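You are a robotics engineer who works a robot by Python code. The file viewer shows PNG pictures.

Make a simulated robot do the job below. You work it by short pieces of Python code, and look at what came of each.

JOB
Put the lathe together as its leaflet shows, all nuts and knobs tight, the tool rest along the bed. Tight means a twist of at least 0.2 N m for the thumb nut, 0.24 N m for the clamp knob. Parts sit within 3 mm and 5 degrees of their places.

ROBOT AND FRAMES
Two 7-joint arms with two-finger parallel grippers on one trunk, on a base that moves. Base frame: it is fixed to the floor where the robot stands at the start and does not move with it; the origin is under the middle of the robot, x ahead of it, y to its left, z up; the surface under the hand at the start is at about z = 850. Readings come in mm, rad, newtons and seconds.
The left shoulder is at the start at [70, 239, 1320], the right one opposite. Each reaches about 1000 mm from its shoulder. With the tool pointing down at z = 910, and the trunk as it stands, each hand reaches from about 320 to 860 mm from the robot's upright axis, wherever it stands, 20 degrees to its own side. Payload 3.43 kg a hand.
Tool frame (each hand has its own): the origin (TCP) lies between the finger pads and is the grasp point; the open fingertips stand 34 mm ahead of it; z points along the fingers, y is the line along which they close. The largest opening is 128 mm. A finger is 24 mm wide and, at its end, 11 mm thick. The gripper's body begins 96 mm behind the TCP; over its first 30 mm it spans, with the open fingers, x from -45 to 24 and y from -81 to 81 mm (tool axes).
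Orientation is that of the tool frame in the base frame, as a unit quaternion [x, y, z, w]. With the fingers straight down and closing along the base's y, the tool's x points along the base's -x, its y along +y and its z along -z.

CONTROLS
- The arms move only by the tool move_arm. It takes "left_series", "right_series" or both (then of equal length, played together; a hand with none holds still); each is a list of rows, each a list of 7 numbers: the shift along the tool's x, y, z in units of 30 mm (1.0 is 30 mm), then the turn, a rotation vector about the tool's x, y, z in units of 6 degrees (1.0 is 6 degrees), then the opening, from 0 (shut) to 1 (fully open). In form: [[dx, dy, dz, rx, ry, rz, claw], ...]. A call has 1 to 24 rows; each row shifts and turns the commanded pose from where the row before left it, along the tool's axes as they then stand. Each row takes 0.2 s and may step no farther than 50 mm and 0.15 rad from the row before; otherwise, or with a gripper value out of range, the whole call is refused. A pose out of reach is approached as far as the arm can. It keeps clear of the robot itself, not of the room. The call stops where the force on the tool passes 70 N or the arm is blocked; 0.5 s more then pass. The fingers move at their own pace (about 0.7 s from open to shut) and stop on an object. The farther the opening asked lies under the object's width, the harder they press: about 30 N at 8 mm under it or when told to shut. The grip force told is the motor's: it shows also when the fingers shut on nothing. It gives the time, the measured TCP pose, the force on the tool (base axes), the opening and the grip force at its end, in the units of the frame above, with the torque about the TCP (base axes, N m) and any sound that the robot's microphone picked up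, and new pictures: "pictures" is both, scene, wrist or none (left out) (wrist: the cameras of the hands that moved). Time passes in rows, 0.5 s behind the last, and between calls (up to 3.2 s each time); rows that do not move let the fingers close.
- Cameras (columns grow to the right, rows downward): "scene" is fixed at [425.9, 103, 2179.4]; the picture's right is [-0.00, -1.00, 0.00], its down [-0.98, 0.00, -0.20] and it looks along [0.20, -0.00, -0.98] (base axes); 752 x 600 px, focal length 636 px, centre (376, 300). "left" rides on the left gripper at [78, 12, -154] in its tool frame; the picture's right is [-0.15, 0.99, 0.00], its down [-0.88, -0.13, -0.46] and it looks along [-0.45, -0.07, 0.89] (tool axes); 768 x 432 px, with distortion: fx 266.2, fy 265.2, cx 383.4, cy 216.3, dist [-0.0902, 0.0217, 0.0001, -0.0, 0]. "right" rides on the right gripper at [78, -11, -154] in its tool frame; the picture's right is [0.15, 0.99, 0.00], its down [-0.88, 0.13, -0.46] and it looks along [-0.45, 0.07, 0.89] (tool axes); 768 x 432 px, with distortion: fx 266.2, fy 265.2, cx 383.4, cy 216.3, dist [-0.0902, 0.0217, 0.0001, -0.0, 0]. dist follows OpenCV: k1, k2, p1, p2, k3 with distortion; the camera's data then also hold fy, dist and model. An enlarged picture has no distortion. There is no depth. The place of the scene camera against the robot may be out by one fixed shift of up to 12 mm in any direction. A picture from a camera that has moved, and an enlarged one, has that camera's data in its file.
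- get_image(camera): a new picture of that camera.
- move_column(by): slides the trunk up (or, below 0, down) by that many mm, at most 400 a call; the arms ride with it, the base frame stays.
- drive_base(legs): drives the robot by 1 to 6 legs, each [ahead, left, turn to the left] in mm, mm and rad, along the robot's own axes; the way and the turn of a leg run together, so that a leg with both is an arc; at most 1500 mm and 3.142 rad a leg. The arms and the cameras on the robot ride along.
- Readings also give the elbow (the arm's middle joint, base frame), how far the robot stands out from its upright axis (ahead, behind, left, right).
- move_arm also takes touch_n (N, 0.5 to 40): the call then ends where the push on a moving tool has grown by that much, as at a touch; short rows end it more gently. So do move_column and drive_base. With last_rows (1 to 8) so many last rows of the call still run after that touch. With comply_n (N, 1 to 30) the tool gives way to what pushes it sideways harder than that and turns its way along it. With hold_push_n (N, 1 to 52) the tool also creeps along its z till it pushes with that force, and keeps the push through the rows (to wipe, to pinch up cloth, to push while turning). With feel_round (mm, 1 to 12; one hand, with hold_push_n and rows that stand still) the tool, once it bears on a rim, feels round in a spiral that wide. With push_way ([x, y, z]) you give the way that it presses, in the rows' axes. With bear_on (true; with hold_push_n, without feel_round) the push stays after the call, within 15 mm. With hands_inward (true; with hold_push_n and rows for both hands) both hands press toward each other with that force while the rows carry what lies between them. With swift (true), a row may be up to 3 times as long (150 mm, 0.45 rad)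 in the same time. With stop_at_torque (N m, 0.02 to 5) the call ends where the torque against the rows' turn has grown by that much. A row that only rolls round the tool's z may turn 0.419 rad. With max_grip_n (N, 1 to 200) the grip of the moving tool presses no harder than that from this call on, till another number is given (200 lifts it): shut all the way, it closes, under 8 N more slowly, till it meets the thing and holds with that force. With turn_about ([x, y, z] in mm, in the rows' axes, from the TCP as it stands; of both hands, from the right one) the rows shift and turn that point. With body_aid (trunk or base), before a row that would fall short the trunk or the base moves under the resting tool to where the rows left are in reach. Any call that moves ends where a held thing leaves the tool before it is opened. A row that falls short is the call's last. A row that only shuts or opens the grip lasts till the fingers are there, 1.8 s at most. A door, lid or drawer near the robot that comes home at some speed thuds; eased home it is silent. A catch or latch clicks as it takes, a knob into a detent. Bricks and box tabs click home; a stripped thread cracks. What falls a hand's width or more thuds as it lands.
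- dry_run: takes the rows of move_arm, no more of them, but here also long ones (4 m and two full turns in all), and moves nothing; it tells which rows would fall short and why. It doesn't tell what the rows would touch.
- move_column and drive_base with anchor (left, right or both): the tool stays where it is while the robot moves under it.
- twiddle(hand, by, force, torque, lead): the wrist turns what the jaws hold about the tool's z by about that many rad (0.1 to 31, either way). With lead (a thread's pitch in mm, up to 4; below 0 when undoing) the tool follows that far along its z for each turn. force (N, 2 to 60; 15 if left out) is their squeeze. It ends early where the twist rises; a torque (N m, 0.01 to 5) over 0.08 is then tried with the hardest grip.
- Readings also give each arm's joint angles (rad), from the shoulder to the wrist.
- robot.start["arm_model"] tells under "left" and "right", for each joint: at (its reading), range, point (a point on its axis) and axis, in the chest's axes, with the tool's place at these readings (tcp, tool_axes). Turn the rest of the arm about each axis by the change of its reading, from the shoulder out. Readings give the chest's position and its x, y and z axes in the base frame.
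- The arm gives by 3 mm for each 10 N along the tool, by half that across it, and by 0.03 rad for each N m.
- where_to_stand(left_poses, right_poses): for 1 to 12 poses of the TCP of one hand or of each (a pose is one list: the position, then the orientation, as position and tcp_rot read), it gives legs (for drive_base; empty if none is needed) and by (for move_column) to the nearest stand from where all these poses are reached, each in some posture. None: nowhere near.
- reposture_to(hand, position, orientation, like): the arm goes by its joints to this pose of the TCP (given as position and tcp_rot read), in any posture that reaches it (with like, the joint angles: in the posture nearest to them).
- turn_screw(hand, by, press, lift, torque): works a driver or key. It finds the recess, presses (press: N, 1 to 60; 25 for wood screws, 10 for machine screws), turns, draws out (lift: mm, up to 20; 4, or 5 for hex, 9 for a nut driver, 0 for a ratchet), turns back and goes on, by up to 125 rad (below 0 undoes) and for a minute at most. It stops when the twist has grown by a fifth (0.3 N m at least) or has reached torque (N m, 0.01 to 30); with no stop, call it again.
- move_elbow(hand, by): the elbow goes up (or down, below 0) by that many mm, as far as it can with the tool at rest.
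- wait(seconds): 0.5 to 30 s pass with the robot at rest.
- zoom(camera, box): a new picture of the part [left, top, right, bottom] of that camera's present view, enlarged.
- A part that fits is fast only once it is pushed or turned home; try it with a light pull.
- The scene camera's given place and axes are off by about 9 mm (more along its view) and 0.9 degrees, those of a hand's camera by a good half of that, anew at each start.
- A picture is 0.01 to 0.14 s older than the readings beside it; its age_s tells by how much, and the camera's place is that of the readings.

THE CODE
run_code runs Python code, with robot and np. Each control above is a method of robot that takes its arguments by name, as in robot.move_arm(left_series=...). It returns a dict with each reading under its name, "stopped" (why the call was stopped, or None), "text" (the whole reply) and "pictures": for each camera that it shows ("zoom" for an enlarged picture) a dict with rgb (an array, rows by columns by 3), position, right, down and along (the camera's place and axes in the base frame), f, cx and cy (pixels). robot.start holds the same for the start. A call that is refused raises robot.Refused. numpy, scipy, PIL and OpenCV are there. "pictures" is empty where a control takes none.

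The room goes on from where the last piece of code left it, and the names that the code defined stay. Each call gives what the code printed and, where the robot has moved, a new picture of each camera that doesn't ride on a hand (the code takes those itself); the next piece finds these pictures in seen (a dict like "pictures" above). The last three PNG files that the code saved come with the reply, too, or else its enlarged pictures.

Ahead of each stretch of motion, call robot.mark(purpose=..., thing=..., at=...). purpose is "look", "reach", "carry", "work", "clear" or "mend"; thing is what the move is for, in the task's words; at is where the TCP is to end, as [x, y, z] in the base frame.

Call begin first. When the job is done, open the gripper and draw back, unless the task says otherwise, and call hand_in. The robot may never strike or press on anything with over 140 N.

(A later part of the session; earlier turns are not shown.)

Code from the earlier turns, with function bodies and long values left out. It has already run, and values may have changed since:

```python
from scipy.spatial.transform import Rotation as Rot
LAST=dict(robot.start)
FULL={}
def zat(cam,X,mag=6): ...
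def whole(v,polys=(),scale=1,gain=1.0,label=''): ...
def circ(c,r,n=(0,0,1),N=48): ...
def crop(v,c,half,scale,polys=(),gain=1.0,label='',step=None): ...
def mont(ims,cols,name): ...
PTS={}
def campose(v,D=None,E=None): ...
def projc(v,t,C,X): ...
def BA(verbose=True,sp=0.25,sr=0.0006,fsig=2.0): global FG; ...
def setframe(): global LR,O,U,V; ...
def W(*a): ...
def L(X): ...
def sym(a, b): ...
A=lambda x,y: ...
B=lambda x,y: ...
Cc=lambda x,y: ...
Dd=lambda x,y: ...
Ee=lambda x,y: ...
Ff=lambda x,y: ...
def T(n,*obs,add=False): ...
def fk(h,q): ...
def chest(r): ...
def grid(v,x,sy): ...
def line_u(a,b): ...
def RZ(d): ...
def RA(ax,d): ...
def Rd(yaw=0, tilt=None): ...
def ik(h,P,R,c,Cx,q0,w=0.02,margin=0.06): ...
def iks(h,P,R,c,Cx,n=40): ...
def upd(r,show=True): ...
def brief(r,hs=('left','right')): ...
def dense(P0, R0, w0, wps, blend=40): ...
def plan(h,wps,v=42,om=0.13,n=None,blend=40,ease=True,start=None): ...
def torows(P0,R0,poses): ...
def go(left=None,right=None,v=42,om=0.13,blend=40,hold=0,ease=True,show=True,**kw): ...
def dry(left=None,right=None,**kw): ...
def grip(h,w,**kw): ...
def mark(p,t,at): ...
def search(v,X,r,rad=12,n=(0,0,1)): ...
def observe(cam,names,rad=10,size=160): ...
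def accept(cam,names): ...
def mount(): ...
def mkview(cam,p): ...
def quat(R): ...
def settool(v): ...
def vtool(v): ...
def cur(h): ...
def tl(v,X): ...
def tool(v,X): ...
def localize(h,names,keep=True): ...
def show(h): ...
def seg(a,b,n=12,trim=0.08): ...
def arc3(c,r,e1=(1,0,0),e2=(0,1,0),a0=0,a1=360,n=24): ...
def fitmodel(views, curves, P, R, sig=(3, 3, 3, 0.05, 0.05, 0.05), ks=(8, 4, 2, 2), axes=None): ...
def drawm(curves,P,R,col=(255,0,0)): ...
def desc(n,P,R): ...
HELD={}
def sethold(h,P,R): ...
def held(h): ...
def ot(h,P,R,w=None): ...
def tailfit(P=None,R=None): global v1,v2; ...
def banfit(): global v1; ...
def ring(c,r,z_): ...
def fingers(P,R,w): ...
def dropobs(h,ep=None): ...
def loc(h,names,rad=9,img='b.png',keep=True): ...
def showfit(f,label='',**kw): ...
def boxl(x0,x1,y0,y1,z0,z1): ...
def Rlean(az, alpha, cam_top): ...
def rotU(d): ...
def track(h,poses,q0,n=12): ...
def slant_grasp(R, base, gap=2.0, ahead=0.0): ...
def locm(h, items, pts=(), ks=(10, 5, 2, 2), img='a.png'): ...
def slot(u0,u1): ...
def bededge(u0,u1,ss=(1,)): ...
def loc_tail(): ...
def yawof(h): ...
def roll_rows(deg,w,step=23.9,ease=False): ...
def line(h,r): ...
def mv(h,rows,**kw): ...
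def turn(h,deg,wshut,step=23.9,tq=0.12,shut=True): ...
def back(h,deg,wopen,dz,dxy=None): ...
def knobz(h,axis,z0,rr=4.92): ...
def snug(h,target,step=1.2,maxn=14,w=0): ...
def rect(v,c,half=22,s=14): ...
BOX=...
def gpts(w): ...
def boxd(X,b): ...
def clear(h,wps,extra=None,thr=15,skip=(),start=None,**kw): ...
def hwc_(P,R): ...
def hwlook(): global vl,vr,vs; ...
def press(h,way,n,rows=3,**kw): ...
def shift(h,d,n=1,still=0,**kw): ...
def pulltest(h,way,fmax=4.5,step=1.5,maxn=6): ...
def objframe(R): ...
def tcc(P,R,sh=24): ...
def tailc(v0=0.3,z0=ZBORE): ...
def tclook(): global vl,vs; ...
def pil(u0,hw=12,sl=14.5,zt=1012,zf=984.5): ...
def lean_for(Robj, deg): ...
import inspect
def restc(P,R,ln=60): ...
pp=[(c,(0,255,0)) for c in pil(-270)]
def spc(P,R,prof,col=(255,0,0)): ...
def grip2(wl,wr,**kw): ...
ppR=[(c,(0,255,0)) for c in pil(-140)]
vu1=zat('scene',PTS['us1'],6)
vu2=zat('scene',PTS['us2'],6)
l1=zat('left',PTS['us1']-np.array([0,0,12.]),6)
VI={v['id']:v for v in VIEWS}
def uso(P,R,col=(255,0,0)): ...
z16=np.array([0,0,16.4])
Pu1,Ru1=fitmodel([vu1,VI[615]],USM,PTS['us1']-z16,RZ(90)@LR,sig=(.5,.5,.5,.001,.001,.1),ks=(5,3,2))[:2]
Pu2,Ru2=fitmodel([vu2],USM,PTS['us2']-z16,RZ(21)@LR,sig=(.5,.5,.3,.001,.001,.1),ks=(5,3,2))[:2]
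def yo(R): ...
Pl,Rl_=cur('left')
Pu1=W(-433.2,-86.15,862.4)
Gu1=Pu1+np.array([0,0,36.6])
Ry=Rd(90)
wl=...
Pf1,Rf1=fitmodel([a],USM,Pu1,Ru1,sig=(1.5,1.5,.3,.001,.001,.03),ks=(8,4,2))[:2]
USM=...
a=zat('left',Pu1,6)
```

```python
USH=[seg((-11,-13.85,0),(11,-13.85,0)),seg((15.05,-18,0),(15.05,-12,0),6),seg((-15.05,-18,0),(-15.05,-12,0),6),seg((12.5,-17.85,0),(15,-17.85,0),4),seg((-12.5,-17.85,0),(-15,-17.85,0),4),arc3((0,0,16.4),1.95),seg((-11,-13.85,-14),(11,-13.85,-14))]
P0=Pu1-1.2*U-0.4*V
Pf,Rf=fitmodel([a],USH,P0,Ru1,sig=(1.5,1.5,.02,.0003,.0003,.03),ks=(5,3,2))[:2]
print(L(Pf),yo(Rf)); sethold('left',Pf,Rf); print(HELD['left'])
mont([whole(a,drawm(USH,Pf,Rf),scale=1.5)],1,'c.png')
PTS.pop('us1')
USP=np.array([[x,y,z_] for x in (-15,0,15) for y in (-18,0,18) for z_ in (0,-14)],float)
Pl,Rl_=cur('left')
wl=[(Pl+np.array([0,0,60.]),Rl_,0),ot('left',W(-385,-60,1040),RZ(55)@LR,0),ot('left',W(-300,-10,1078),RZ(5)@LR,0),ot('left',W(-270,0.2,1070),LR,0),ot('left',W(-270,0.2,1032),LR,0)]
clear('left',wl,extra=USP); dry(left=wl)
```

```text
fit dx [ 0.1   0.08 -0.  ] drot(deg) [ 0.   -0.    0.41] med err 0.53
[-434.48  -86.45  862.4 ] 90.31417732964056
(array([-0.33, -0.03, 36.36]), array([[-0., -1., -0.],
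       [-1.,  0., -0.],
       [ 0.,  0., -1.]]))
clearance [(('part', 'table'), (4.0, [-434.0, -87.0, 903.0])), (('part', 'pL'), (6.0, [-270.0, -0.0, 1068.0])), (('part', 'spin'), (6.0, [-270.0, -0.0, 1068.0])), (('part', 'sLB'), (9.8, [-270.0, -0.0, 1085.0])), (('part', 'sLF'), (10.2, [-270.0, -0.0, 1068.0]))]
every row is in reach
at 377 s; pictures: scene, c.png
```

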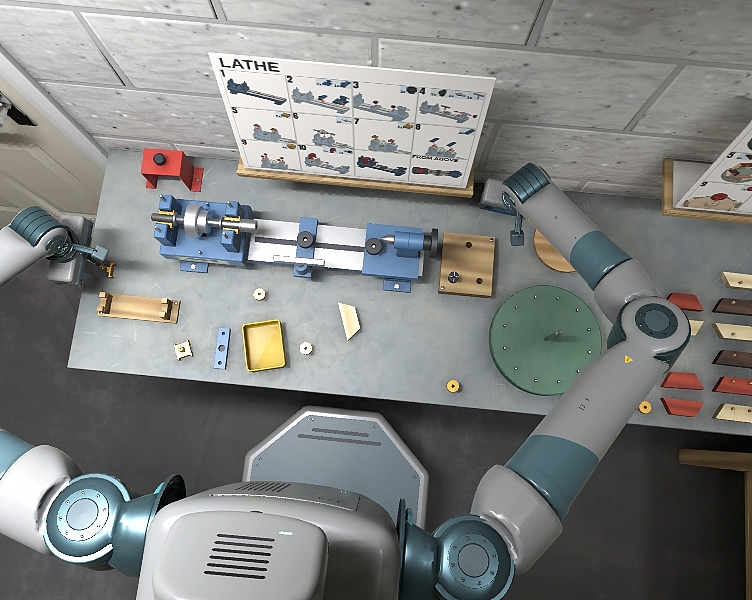

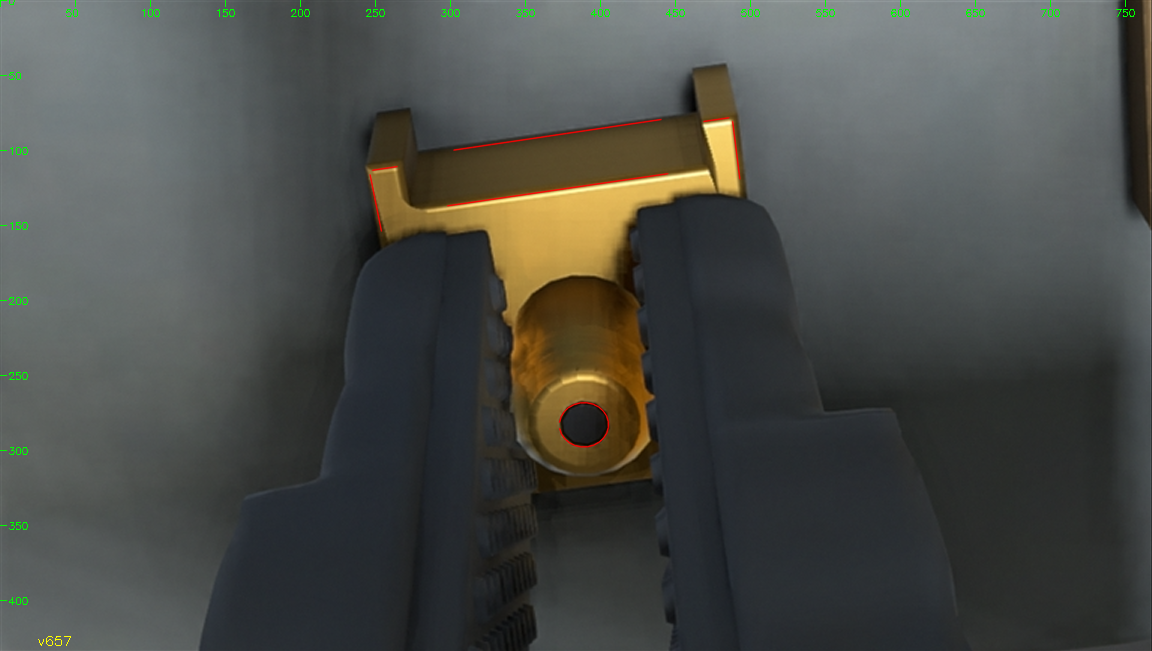

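```python
mark('carry','upper shell',ot('left',W(-270,0.2,1013),LR)[0])
r=go(left=wl)
loc('left',['n1','sRF','sLF','sLB','sRB','gh'])
Pt,Rt=held('left'); print(L(Pt),yo(Rt))
a=zat('left',Pt,6)
mont([whole(a,drawm(USH,Pt,Rt)+pp,scale=1.5,gain=1.3)],1,'a.png')
```

```text
t 381.0 stopped: None {"left joints allow a turn about the tool's z of": [3.84, -2.094], 'stops so far': '1, the hardest at 78 N'}
  left L [-270.51   -0.36 1068.5 ] z [-0.0, 0.002, -1.0] yaw -0.56 F [-0.3  -0.94 -0.4 ] T [0.01 0.01 0.01] w 10.9 g 29.5 q [ 1.55  0.98 -1.58  1.83  1.55 -1.54  0.84]
loc left ('n1', 'sRF', 'sLF', 'sLB', 'sRB') chi2 3.9 [-0.92  1.71  0.41 -0.34  0.52 -0.24]
left at [-269.81   -0.8  1068.47] z [0.0022, 0.0015, -1.0] yaw -0.49
[-269.7    -0.41 1032.11] -0.25636159334420094
at 381 s; pictures: scene, b.png, a.png
```

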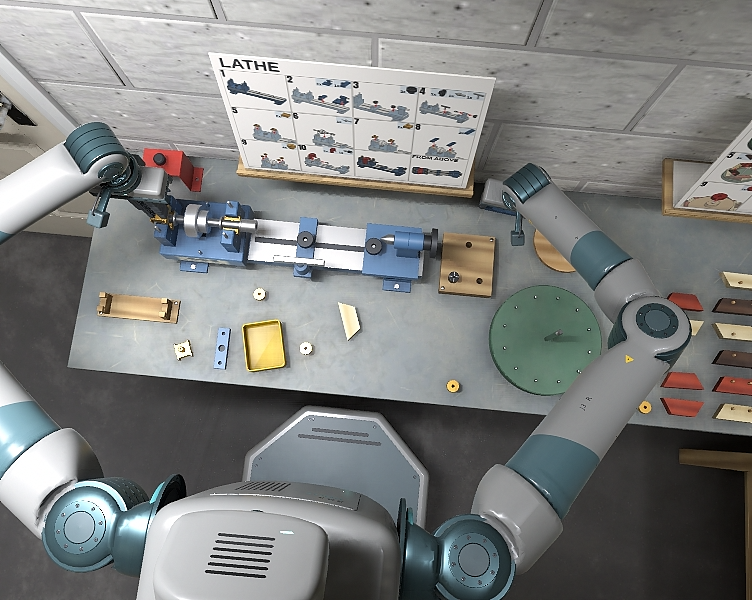

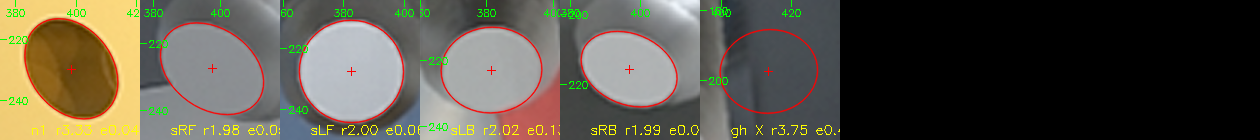

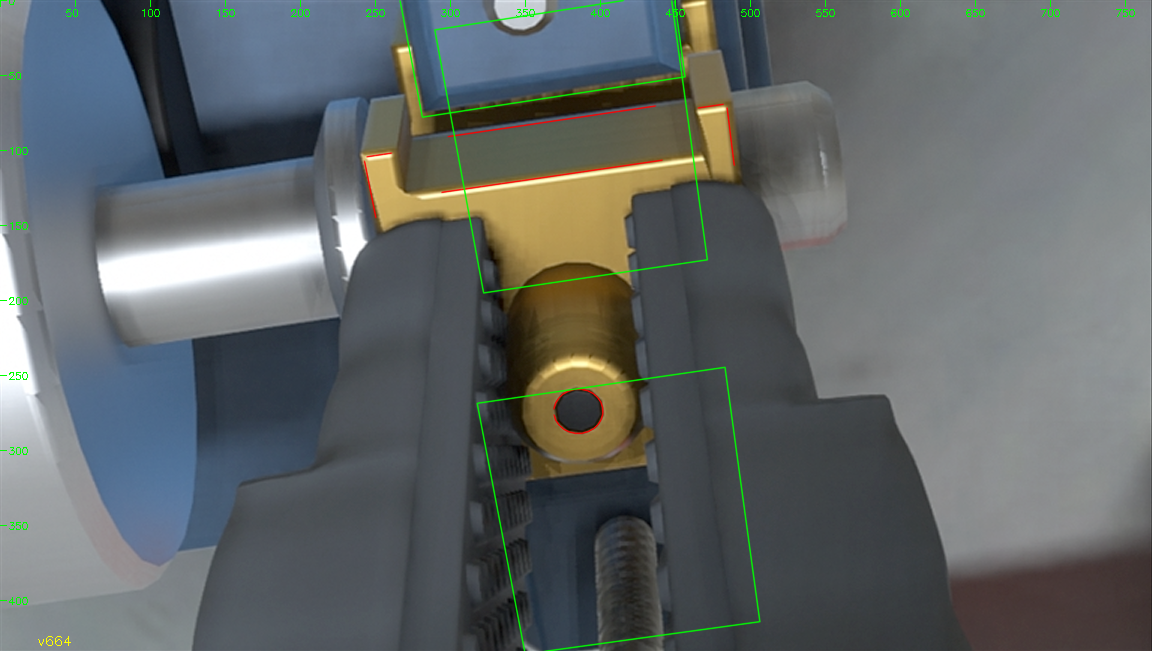

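```python
wl=[ot('left',W(-270,0.1,1028),LR,0),ot('left',W(-270,0.1,1011.3),LR,0)]
r=go(left=wl,v=4,blend=2,touch_n=5)
loc('left',['n1','sRF','sLF','sRB'])
Pt,Rt=held('left'); print(L(Pt),yo(Rt))
a=zat('left',Pt,6)
mont([whole(a,drawm(USH,Pt,Rt)+pp,scale=1.5,gain=1.3)],1,'a.png')
```

```text
t 382.6 stopped: stopped in row 5 (left hand): the force on the tool changed by as much as was asked; the commanded pose now lies on the row's line, as far along as the tool got {"left joints allow a turn about the tool's z of": [3.84, -2.094], 'stops so far': '1, the hardest at 78 N', 'stopped in row 5 (left hand)': "the force on the tool changed by as much as was asked; the commanded pose now lies on the row's line, as far along as the tool got"}
  left L [-270.99    0.4  1059.7 ] z [0.012, -0.001, -1.0] yaw -0.33 F [-0.75 -1.49 -0.7 ] T [-0.05 -0.01  0.02] w 10.9 g 30.0 q [ 1.53  0.98 -1.57  1.82  1.54 -1.53  0.83]
loc left ('n1', 'sRF', 'sLF', 'sRB') chi2 2.3 [-0.81 -0.03 -0.09  0.53 -0.2   0.57]
left at [-270.23    0.38 1059.92] z [0.0117, -0.0011, -0.9999] yaw -0.44
[-269.77    0.67 1023.56] -0.19970053160890783
at 383 s; pictures: scene, b.png, a.png
```

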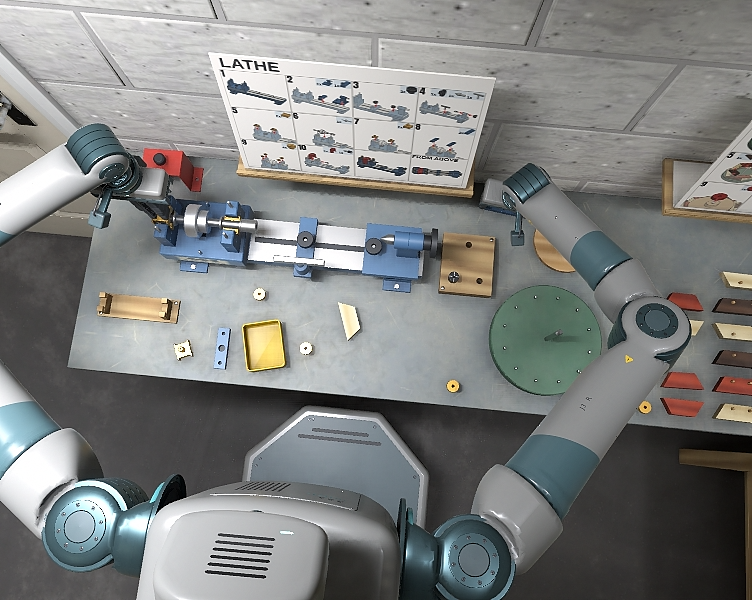

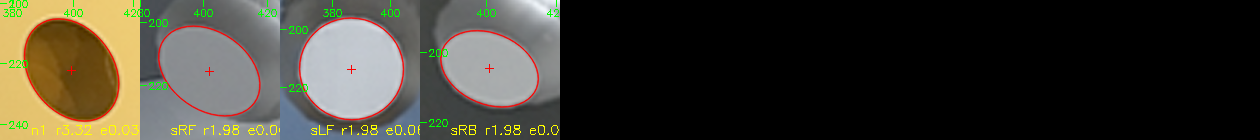

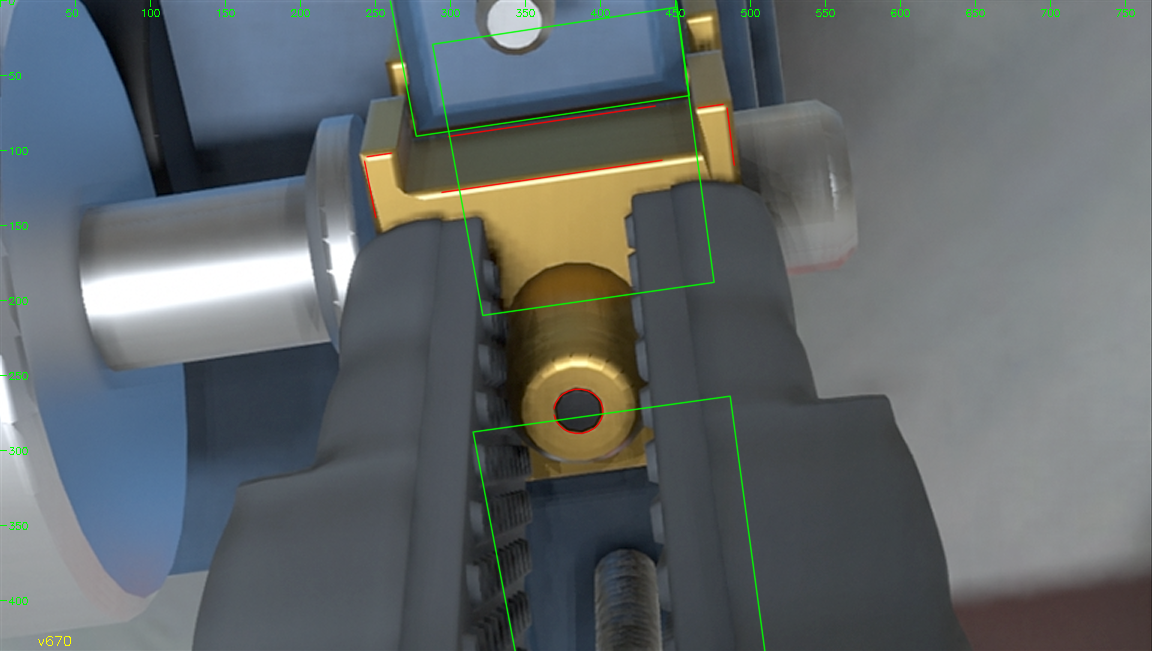

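```python
r=shift('left',np.array([0,0,-12.0])-0.3*V-0.2*U,n=4,touch_n=8)
loc('left',['n1','sRF','sLF','sRB'])
Pt,Rt=held('left'); print(L(Pt),yo(Rt))
a=zat('left',Pt,6)
mont([whole(a,drawm(USH,Pt,Rt)+pp,scale=1.5,gain=1.3)],1,'a.png')
```

```text
t 383.9 yaw -0.4 L [-270.52   -0.26 1049.1 ] F [-1.76 -0.49  0.9 ] Tz 0.05 w 10.9 g 30  
loc left ('n1', 'sRF', 'sLF', 'sRB') chi2 1.7 [-0.44 -0.09 -0.28 -0.34 -0.42 -0.41]
left at [-269.88    0.2  1048.6 ] z [0.0082, 0.0048, -1.0] yaw -0.40
[-269.54    0.71 1012.24] -0.16157388155699998
at 384 s; pictures: scene, b.png, a.png
```

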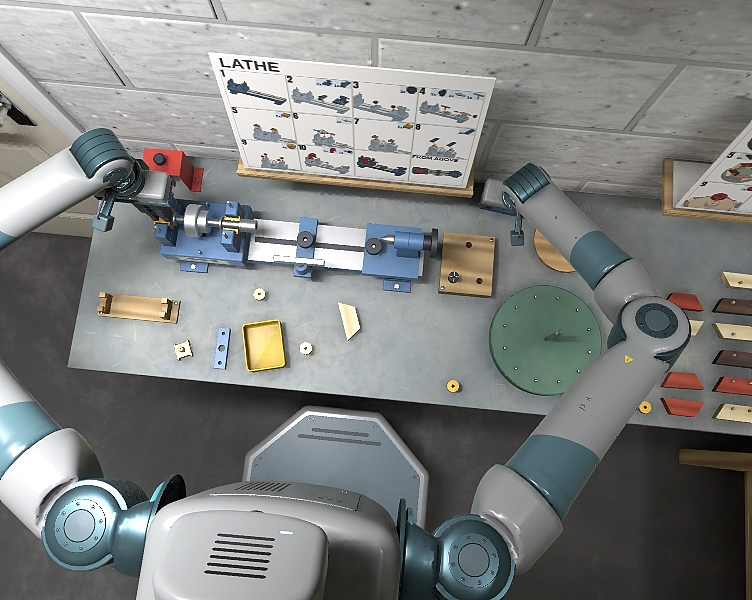

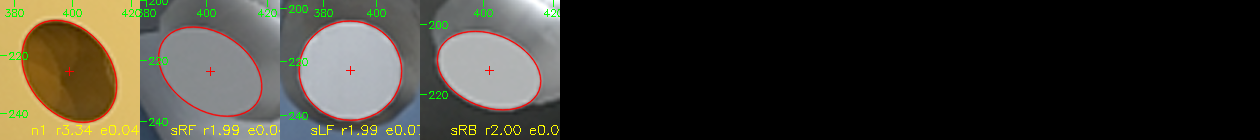

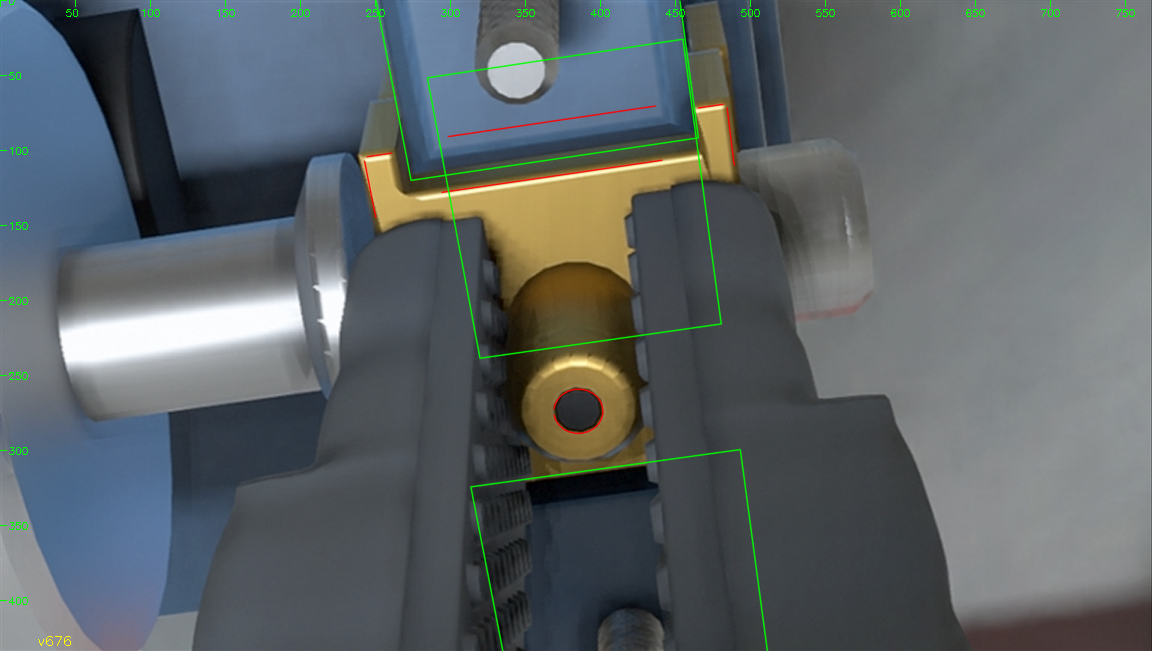

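```python
BOX['bossL']=(-276,-264,-6,6,1012,1029)
Pl,Rl_=cur('left')
Pu2=W(-238.24,-240.17,862.4); Gu2=Pu2+np.array([0,0,36.6]); Ry=Rd(24)
wl=[(Pl+np.array([0,0,45.]),Rl_,24),(W(-262,-90,1090),Rd(10),26),(W(-245,-200,975),Rd(22),28),(Gu2+np.array([0,0,45.]),Ry,28),(Gu2+np.array([0,0,24.]),Ry,28)]
clear('left',wl+[(Gu2,Ry,28)]); dry(left=wl+[(Gu2,Ry,28)])
print(LAST['chest position'], LAST['trunk travel left (down, up)'])
```

```text
clearance [(('finger', 'bossL'), (-5.3, [-270.0, 0.0, 1053.0])), (('finger', 'pL'), (6.4, [-270.0, 0.0, 1053.0])), (('finger', 'spin'), (6.4, [-270.0, 0.0, 1053.0]))]
every row is in reach
[202.0, 242.7, 1322.3] [-802.0, 138.0]
at 384 s; pictures: scene
```

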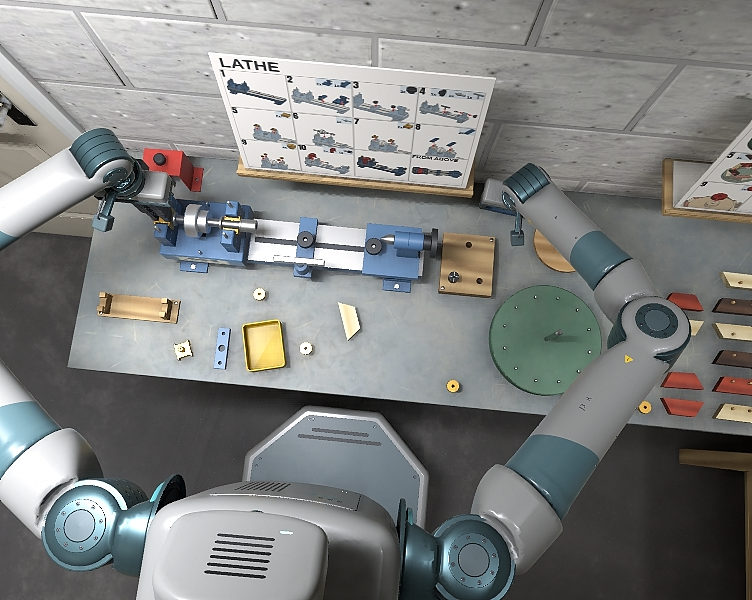

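```python
mark('clear','upper shell',wl[0][0])
grip('left',22)
mark('reach','upper shell',Gu2)
r=go(left=wl)
loc('left',['us2','c2a','c2b','n1'])
a=zat('left',Pu2,6)
Pf,Rf=fitmodel([a],USM,Pu2,Ru2,sig=(1.5,1.5,.02,.0003,.0003,.03),ks=(8,4,2))[:2]
print(L(Pf),yo(Rf))
s=zat('scene',W(-205,0,1010),5)
mont([whole(a,uso(Pf,Rf)),whole(s,uso(W(-270,0,1012.5),LR))],2,'a.png')
```

```text
t 384.6 stopped: None {"left joints allow a turn about the tool's z of": [3.84, -2.094], 'stops so far': '1, the hardest at 78 N'}
  left L [-269.26    0.18 1049.  ] z [0.006, 0.002, -1.0] yaw -0.33 F [0.58 0.26 0.3 ] T [0.02 0.   0.01] w 21.8 g 0.0 q [ 1.51  0.98 -1.58  1.82  1.52 -1.51  0.84]
t 387.1 stopped: None {"left joints allow a turn about the tool's z of": [4.887, -1.222], 'stops so far': '1, the hardest at 78 N'}
  left L [-235.82 -240.25  922.  ] z [0.0, 0.006, -1.0] yaw 23.93 F [ 0.73 -0.23 -0.2 ] T [ 0.03 -0.01  0.  ] w 27.9 g 0.1 q [ 1.2   1.18 -1.76  2.47  1.05 -1.36  1.78]
loc left ('us2', 'c2a', 'n1') chi2 1.9 [ 0.08 -0.78  0.83  0.6   0.03 -0.12]
left at [-235.86 -239.48  921.76] z [-0.0004, 0.0067, -1.0] yaw 23.98
  fit dx [0.04 0.11 0.  ] drot(deg) [ 0.   -0.   -1.25] med err 0.49
[-238.25 -240.05  862.4 ] 22.7352621457055
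at 387 s; pictures: scene, b.png, a.png
```

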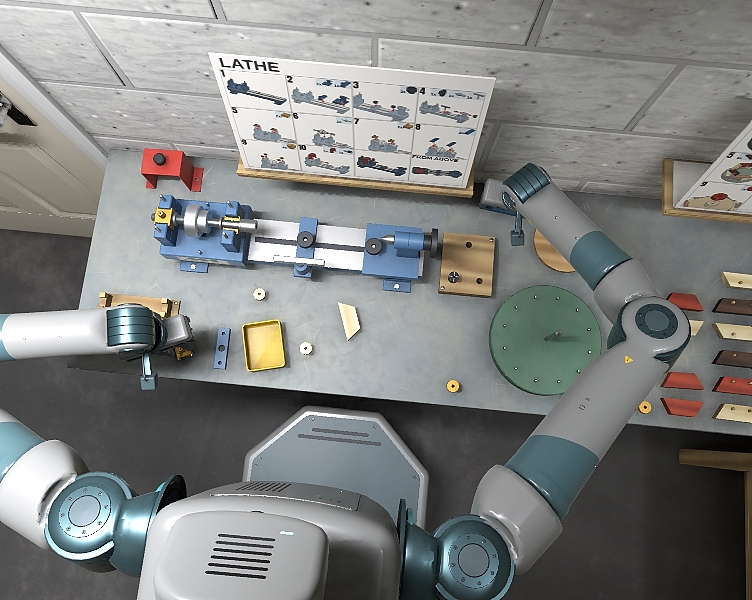

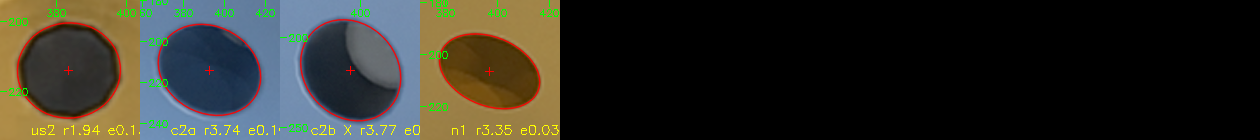

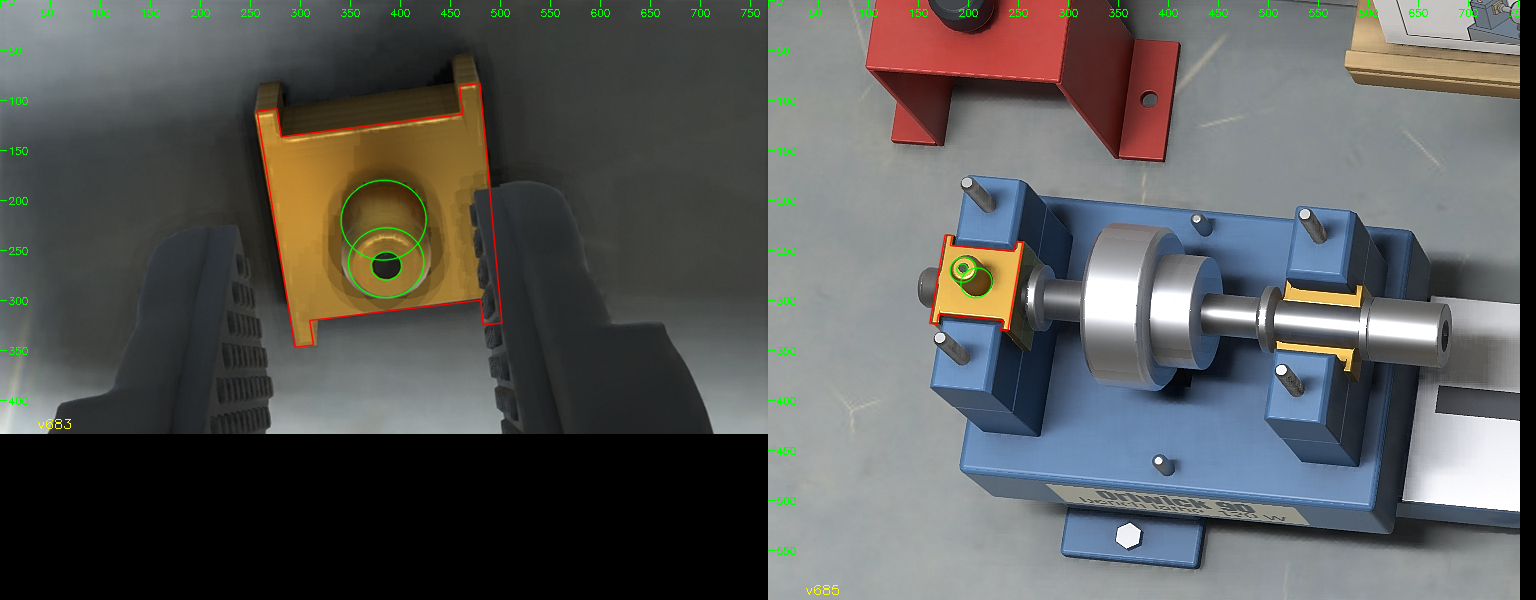

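```python
Pu2=Pf.copy(); Ru2=Rf.copy(); Gu2=Pu2+np.array([0,0,36.6])+0.7*U; Ry=Rd(22.8)
r=go(left=[(Gu2,Ry,22)],v=10)
grip('left',0)
a=zat('left',Pu2,6)
Pl,Rl_=cur('left')
d_=Rl_[:,1]*((Pl-Pu2)@Rl_[:,1])
P0=Pu2+d_
Pf,Rf=fitmodel([a],USH,P0,Ru2,sig=(1.5,1.5,.02,.0003,.0003,.03),ks=(10,5,3,2))[:2]
print(L(Pf),yo(Rf)); sethold('left',Pf,Rf); print(HELD['left'])
mont([whole(a,drawm(USH,Pf,Rf),scale=1.5)],1,'c.png')
PTS.pop('us2')
wl=[(Pl+np.array([0,0,45.]),Rl_,0),ot('left',W(-205,-160,985),RZ(15)@LR,0),ot('left',W(-150,-60,1078),RZ(3)@LR,0),ot('left',W(-140,0.2,1072),LR,0),ot('left',W(-140,0.2,1032),LR,0)]
clear('left',wl,extra=USP); dry(left=wl)
```

```text
t 388.6 stopped: None {"left joints allow a turn about the tool's z of": [4.887, -1.222], 'stops so far': '1, the hardest at 78 N'}
  left L [-238.97 -240.88  899.9 ] z [0.001, -0.004, -1.0] yaw 23.00 F [1.38 0.25 0.4 ] T [-0.02  0.01  0.02] w 22.0 g 0.0 q [ 1.16  1.17 -1.78  2.43  1.01 -1.32  1.75]
t 389.2 stopped: None {"left joints allow a turn about the tool's z of": [4.887, -1.222], 'stops so far': '1, the hardest at 78 N'}
  left L [-239.06 -240.99  899.9 ] z [-0.001, -0.004, -1.0] yaw 23.00 F [-0.97 -0.3   0.6 ] T [-0.01 -0.    0.  ] w 11.1 g 30.0 q [ 1.16  1.17 -1.78  2.43  1.01 -1.32  1.75]
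  fit dx [ 0.14  0.17 -0.  ] drot(deg) [ 0.   -0.    1.08] med err 0.28
[-239.11 -240.24  862.4 ] 23.8143804205645
(array([-0.7 , -0.14, 37.61]), array([[-0.01, -1.  ,  0.01],
       [-1.  ,  0.01,  0.  ],
       [-0.  , -0.01, -1.  ]]))
clearance [(('part', 'table'), (4.0, [-239.0, -241.0, 904.0])), (('part', 'pR'), (6.0, [-140.0, -0.0, 1070.0])), (('part', 'spin'), (6.0, [-140.0, -0.0, 1070.0])), (('part', 'sRB'), (9.8, [-140.0, -0.0, 1070.0])), (('part', 'sRF'), (10.2, [-140.0, -0.0, 1086.0]))]
every row is in reach
at 389 s; pictures: scene, c.png
```

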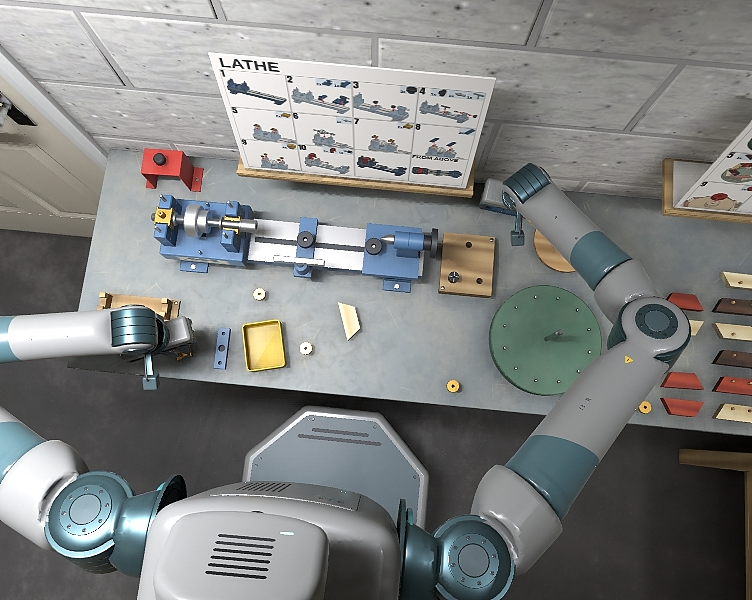

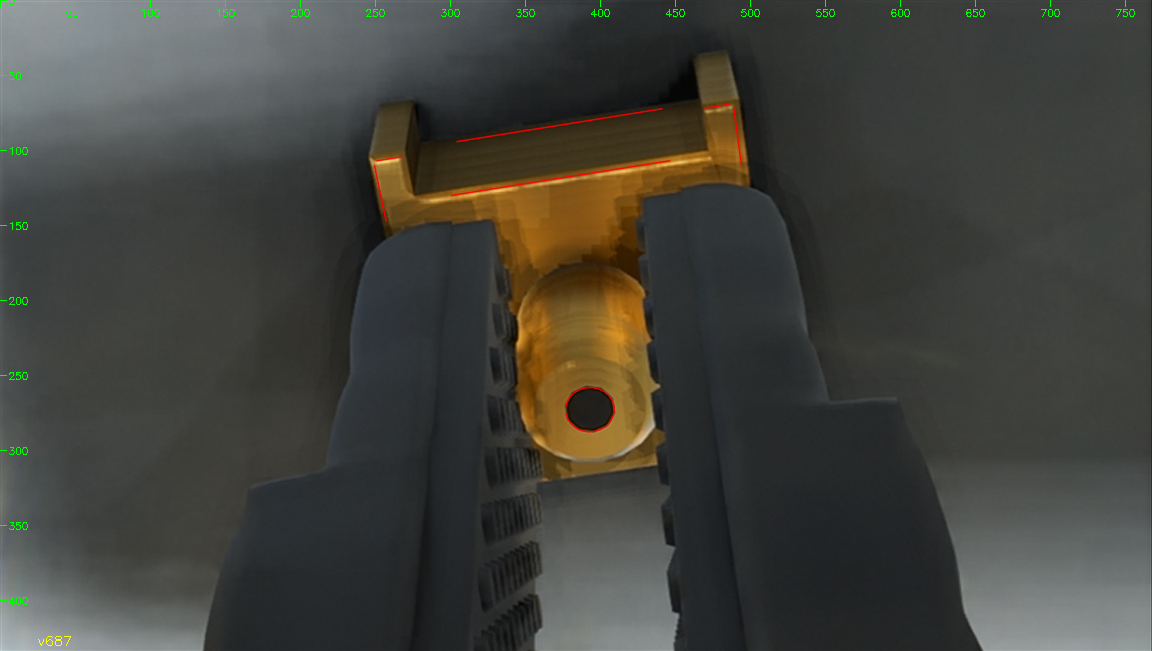

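```python
mark('carry','upper shell',ot('left',W(-140,0.2,1013),LR)[0])
r=go(left=wl)
loc('left',['n1','sRF','sLF','sLB','sRB','kn1'])
Pt,Rt=held('left'); print(L(Pt),yo(Rt))
a=zat('left',Pt,6)
mont([whole(a,drawm(USH,Pt,Rt)+ppR,scale=1.5,gain=1.3)],1,'a.png')
```

```text
t 392.3 stopped: None {"left joints allow a turn about the tool's z of": [4.014, -1.92], 'stops so far': '1, the hardest at 78 N'}
  left L [-140.82   -1.15 1072.  ] z [0.0, -0.006, -1.0] yaw -0.90 F [-0.07 -0.31 -1.5 ] T [ 0.    0.   -0.01] w 11.1 g 30.0 q [ 1.54  0.74 -1.56  1.86  1.55 -1.57  1.1 ]
loc left ('n1', 'sRF', 'sLF', 'sLB', 'sRB', 'kn1') chi2 6.4 [-0.55 -0.79 -0.08  0.14  0.14 -0.68]
left at [-140.53   -0.5  1070.45] z [0.0006, -0.0053, -1.0] yaw -0.97
[-140.35   -0.   1032.84] -0.13776124244005364
at 392 s; pictures: scene, b.png, a.png
```

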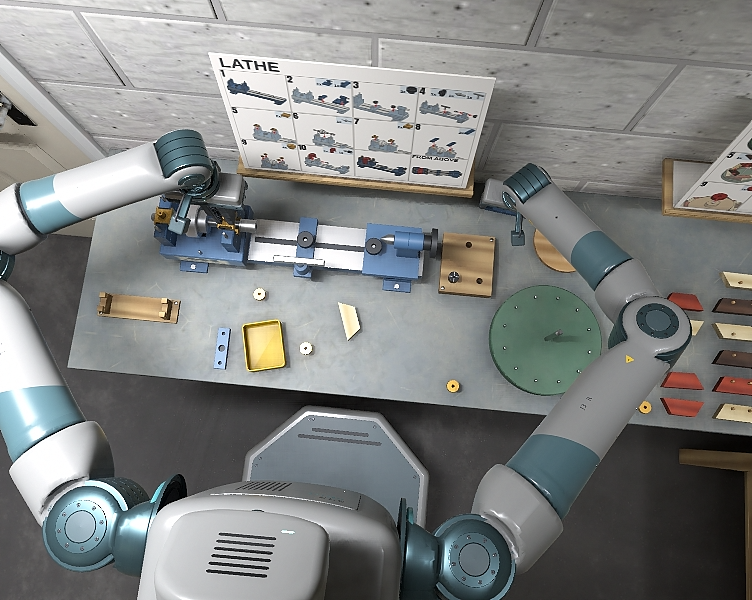

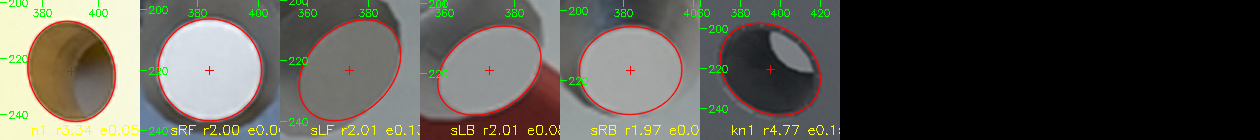

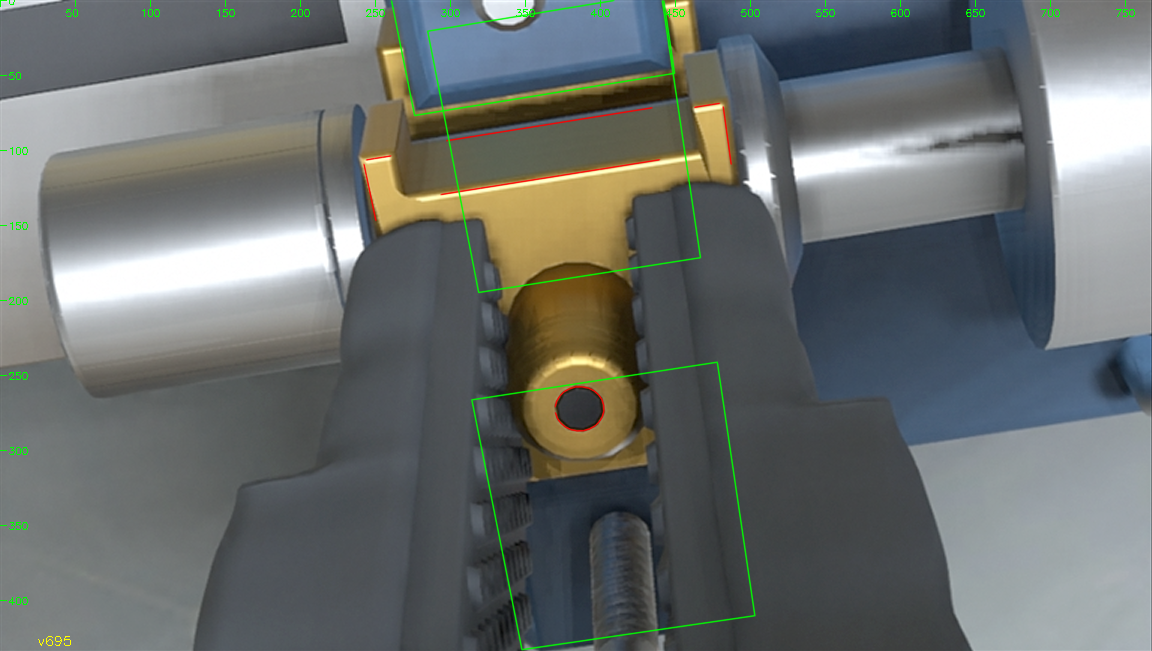

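```python
wl=[ot('left',W(-140.1,0.0,1028),LR,0),ot('left',W(-140.1,0.0,1011.3),LR,0)]
r=go(left=wl,v=4,blend=2,touch_n=8)
loc('left',['n1','sRF','sLF','sLB','kn1'])
Pt,Rt=held('left'); print(L(Pt),yo(Rt))
a=zat('left',Pt,6)
mont([whole(a,drawm(USH,Pt,Rt)+ppR,scale=1.5,gain=1.3)],1,'a.png')
```

```text
t 394.0 stopped: None {"left joints allow a turn about the tool's z of": [4.014, -1.92], 'stops so far': '1, the hardest at 78 N'}
  left L [-141.44    0.9  1050.3 ] z [0.004, -0.002, -1.0] yaw -0.90 F [2.95 2.52 1.4 ] T [ 0.13 -0.07  0.06] w 11.1 g 30.0 q [ 1.53  0.74 -1.6   1.86  1.53 -1.52  1.1 ]
loc left ('n1', 'sRF', 'sLF', 'sLB', 'kn1') chi2 7.0 [-0.64  0.23  0.04 -0.76 -0.19 -0.39]
left at [-139.92   -0.31 1050.02] z [0.0041, -0.0017, -1.0] yaw -0.87
[-139.61    0.32 1012.41] -0.046349737305827976
at 394 s; pictures: scene, b.png, a.png
```

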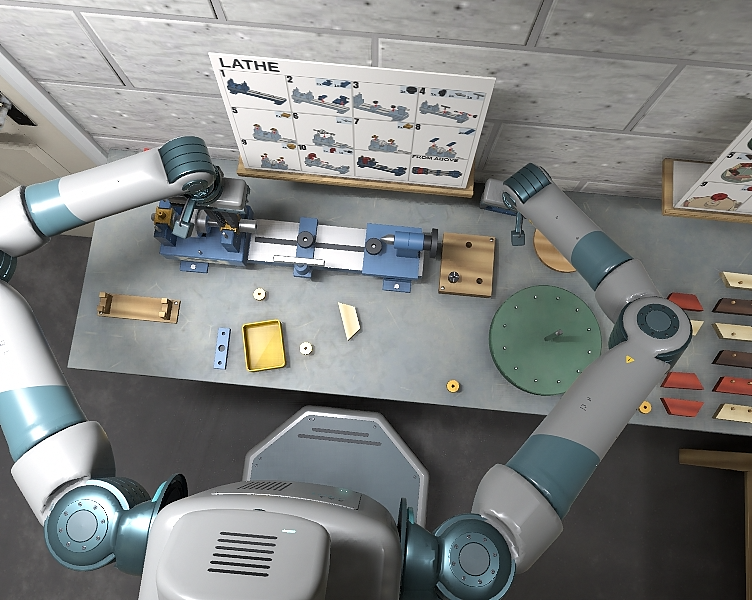

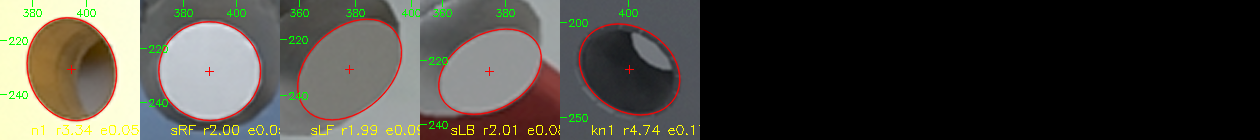

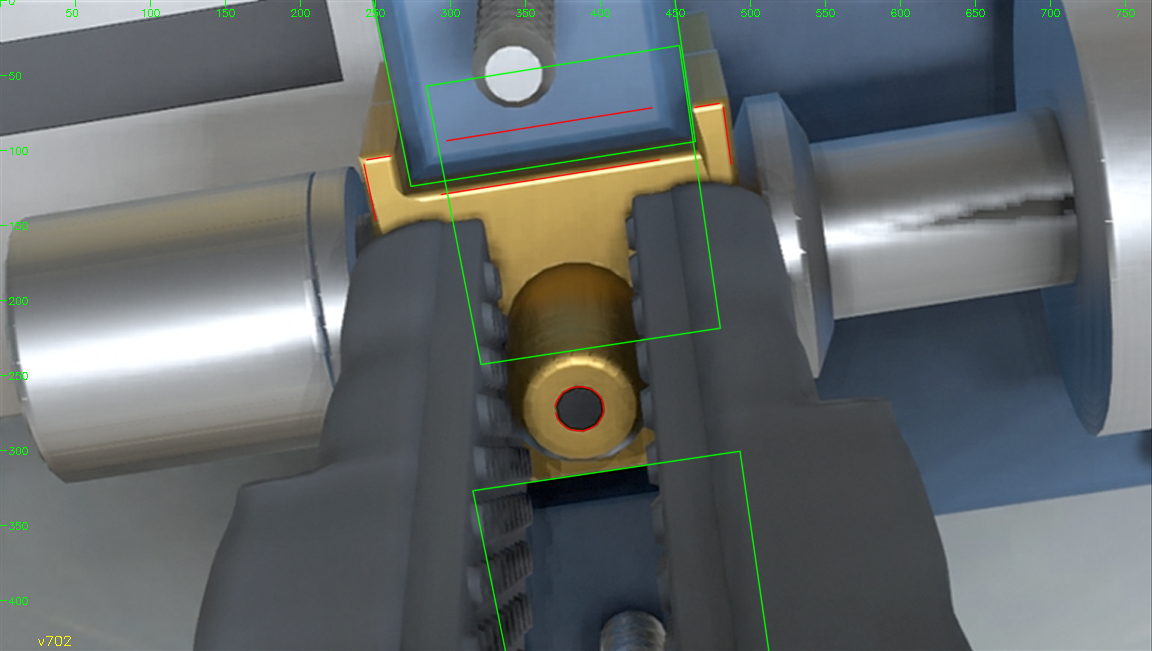

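```python
BOX['bossR']=(-146,-134,-6,6,1012,1029)
Pc2=(PTS['c2a']+PTS['c2b'])/2; d_=L(PTS['c2a'])-L(PTS['c2b']); yc2=np.degrees(np.arctan2(d_[1],d_[0])); print(L(Pc2),yc2)
Rc2=RZ(yc2)@LR; Rg2=Rd(yc2-90); Pg2=Pc2+np.array([0,0,24.3])
CAPP=np.array([[x,y,z_] for x in (-43,-20,0,20,43) for y in (-12,12) for z_ in (0,-12)],float)
Pl,Rl_=cur('left'); Pr,Rr_=cur('right')
RCR=RZ(-90)@LR
wl=[(Pl+np.array([0,0,45.]),Rl_,24),(W(-150,-90,1090),Rd(0),30),(W(-157,-195,975),Rg2,38),(Pg2+np.array([0,0,50.]),Rg2,40),(Pg2+np.array([0,0,26.]),Rg2,40)]
Pt,Rt=held('right')
wr=[ot('right',Pt+np.array([0,0,45.])-8*V,Rt,0),ot('right',W(400,20,1030),RZ(-20)@LR,0),ot('right',W(280,-25,1085),RZ(-45)@LR,0),ot('right',W(-90,-3,1085),RCR,0),ot('right',W(-140,0.2,1080),RCR,0),ot('right',W(-140,0.2,1055),RCR,0)]
clear('left',wl+[(Pg2,Rg2,38)]); clear('right',wr,extra=CAPP); dry(left=wl+[(Pg2,Rg2,38)],right=wr)
```

```text
[-158.2  -228.47  860.25] 91.26565292678536
clearance [(('finger', 'bossR'), (-5.2, [-140.0, -0.0, 1054.0])), (('finger', 'table'), (2.1, [-158.0, -228.0, 885.0])), (('finger', 'pR'), (7.9, [-140.0, -0.0, 1054.0])), (('finger', 'spin'), (7.9, [-140.0, -0.0, 1054.0]))]
clearance [(('part', 'table'), (3.0, [414.0, 132.0, 890.0])), (('finger', 'table'), (5.4, [414.0, 132.0, 890.0])), (('finger', 'sRF'), (12.2, [-149.0, 0.0, 1081.0])), (('finger', 'sRB'), (12.5, [-149.0, 0.0, 1081.0])), (('part', 'sRB'), (12.6, [-149.0, 0.0, 1081.0])), (('part', 'sRF'), (12.8, [-149.0, 0.0, 1081.0]))]
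right hand would fall short: row 20 (row 20: joint 2 at its end (1 is at the shoulder); short by 7.0 mm and 0.0 rad; no clear posture reaches the last pose from here; it does with the base 0.0 mm ahead and 100.0 to the left and the trunk moved by -150.0; with body_aid the robot looks for a place from which the rows are in reach)
at 394 s; pictures: scene
```

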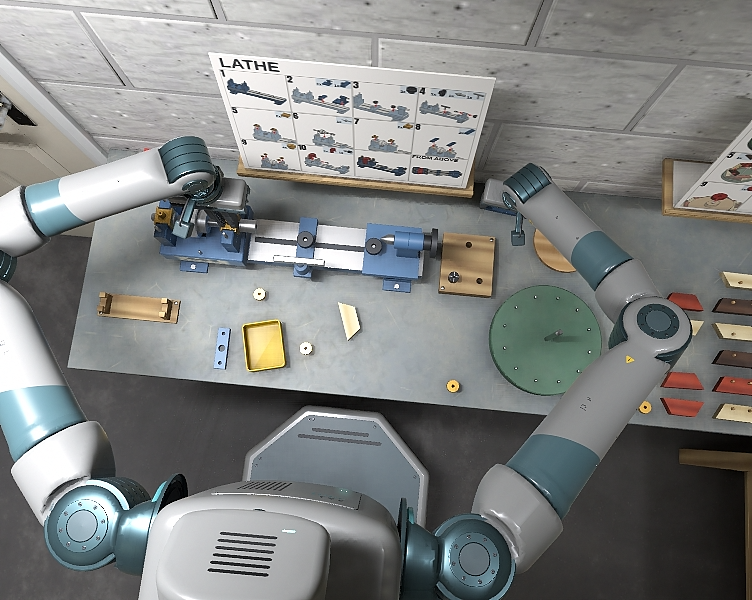

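```python
print([j['range'] for j in robot.start['arm_model']['right']['joints']] if 'joints' in robot.start['arm_model']['right'] else robot.start['arm_model']['right'])
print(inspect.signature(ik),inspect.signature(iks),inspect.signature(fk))
RCP=RZ(90)@LR
wr2=[ot('right',Pt+np.array([0,0,45.])-8*V,Rt,0),ot('right',W(400,20,1030),RZ(0)@LR,0),ot('right',W(280,-25,1085),RZ(20)@LR,0),ot('right',W(-90,-3,1085),RCP,0),ot('right',W(-140,0.2,1080),RCP,0),ot('right',W(-140,0.2,1055),RCP,0)]
dry(right=wr2)
def pq(P,R): return [*map(float,P),*map(float,Rot.from_matrix(R).as_quat())]
for nm,ps in dict(m90=[pq(*ot('right',W(-140,0.2,z_),RCR,0)[:2]) for z_ in (1080,1025)],p90=[pq(*ot('right',W(-140,0.2,z_),RCP,0)[:2]) for z_ in (1080,1025)],
   nuts=[pq(W(-140,v_,z_),Rd(y_)) for v_ in (31,-31) for z_ in (1100,1070) for y_ in (0,-90)]).items():
    r_=robot.where_to_stand(right_poses=ps); print(nm,r_['text'][:300])
```

```text
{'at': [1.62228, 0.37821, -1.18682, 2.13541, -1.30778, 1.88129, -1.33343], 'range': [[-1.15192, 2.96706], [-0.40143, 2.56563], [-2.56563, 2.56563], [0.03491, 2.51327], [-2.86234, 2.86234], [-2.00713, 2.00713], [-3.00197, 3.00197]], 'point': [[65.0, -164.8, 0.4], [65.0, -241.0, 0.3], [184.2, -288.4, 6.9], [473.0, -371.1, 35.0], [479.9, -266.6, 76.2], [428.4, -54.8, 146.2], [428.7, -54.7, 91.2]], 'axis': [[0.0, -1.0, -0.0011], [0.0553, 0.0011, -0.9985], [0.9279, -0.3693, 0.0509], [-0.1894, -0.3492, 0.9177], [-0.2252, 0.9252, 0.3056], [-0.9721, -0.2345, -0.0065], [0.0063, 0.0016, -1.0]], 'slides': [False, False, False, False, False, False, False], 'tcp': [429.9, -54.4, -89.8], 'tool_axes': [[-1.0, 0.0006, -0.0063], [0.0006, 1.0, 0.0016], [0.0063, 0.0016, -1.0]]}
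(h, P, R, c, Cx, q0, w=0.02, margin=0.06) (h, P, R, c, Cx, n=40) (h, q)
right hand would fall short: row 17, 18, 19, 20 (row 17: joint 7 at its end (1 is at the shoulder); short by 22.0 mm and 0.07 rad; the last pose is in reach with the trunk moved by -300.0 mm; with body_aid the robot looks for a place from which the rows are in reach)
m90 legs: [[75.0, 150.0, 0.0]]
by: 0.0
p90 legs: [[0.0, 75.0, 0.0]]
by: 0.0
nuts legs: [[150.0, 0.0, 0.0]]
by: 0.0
at 394 s; pictures: scene
```

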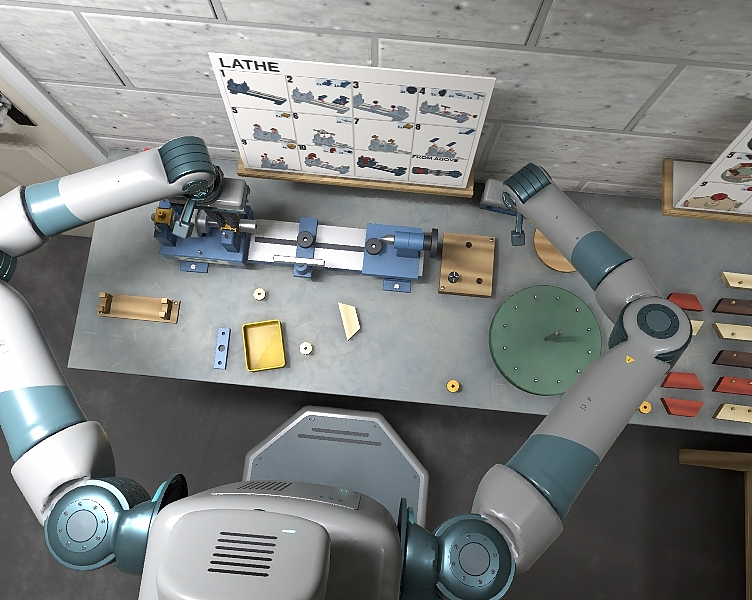

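```python
print(LAST['robot x, y, heading'], LAST['stands out'], np.degrees(np.arctan2(V[1],V[0])))
c0=np.array(LAST['chest position']); Cx0=np.array(LAST['chest axes']).T
print(L(c0), LR.T@Cx0)
try:
    print(chest(LAST))
except Exception as e: print(e)
qR=np.array(LAST['right_joint angles']); qL=np.array(LAST['left_joint angles'])
print(ik('right',*cur('right'),c0,Cx0,qR), qR)
```

```text
[192.8, 241.2, -0.106] [749.0, 299.0, 576.0, 580.0] -5.981975432733851
[  74.31 -584.2  1318.2 ] [[ 0. -1.  0.]
 [ 1.  0.  0.]
 [-0.  0.  1.]]
(array([ 202.9,  241.4, 1318.2]), array([[ 0.99,  0.11,  0.  ],
       [-0.11,  0.99, -0.  ],
       [-0.  ,  0.  ,  1.  ]]))
(array([ 1.34,  0.72, -1.74,  1.34, -1.84,  1.07, -2.28]), np.float64(0.00023723618436785558), np.float64(5.014677099524957e-05)) [ 1.35  0.73 -1.74  1.36 -1.85  1.07 -2.27]
at 394 s; pictures: none, as the robot has not moved
```

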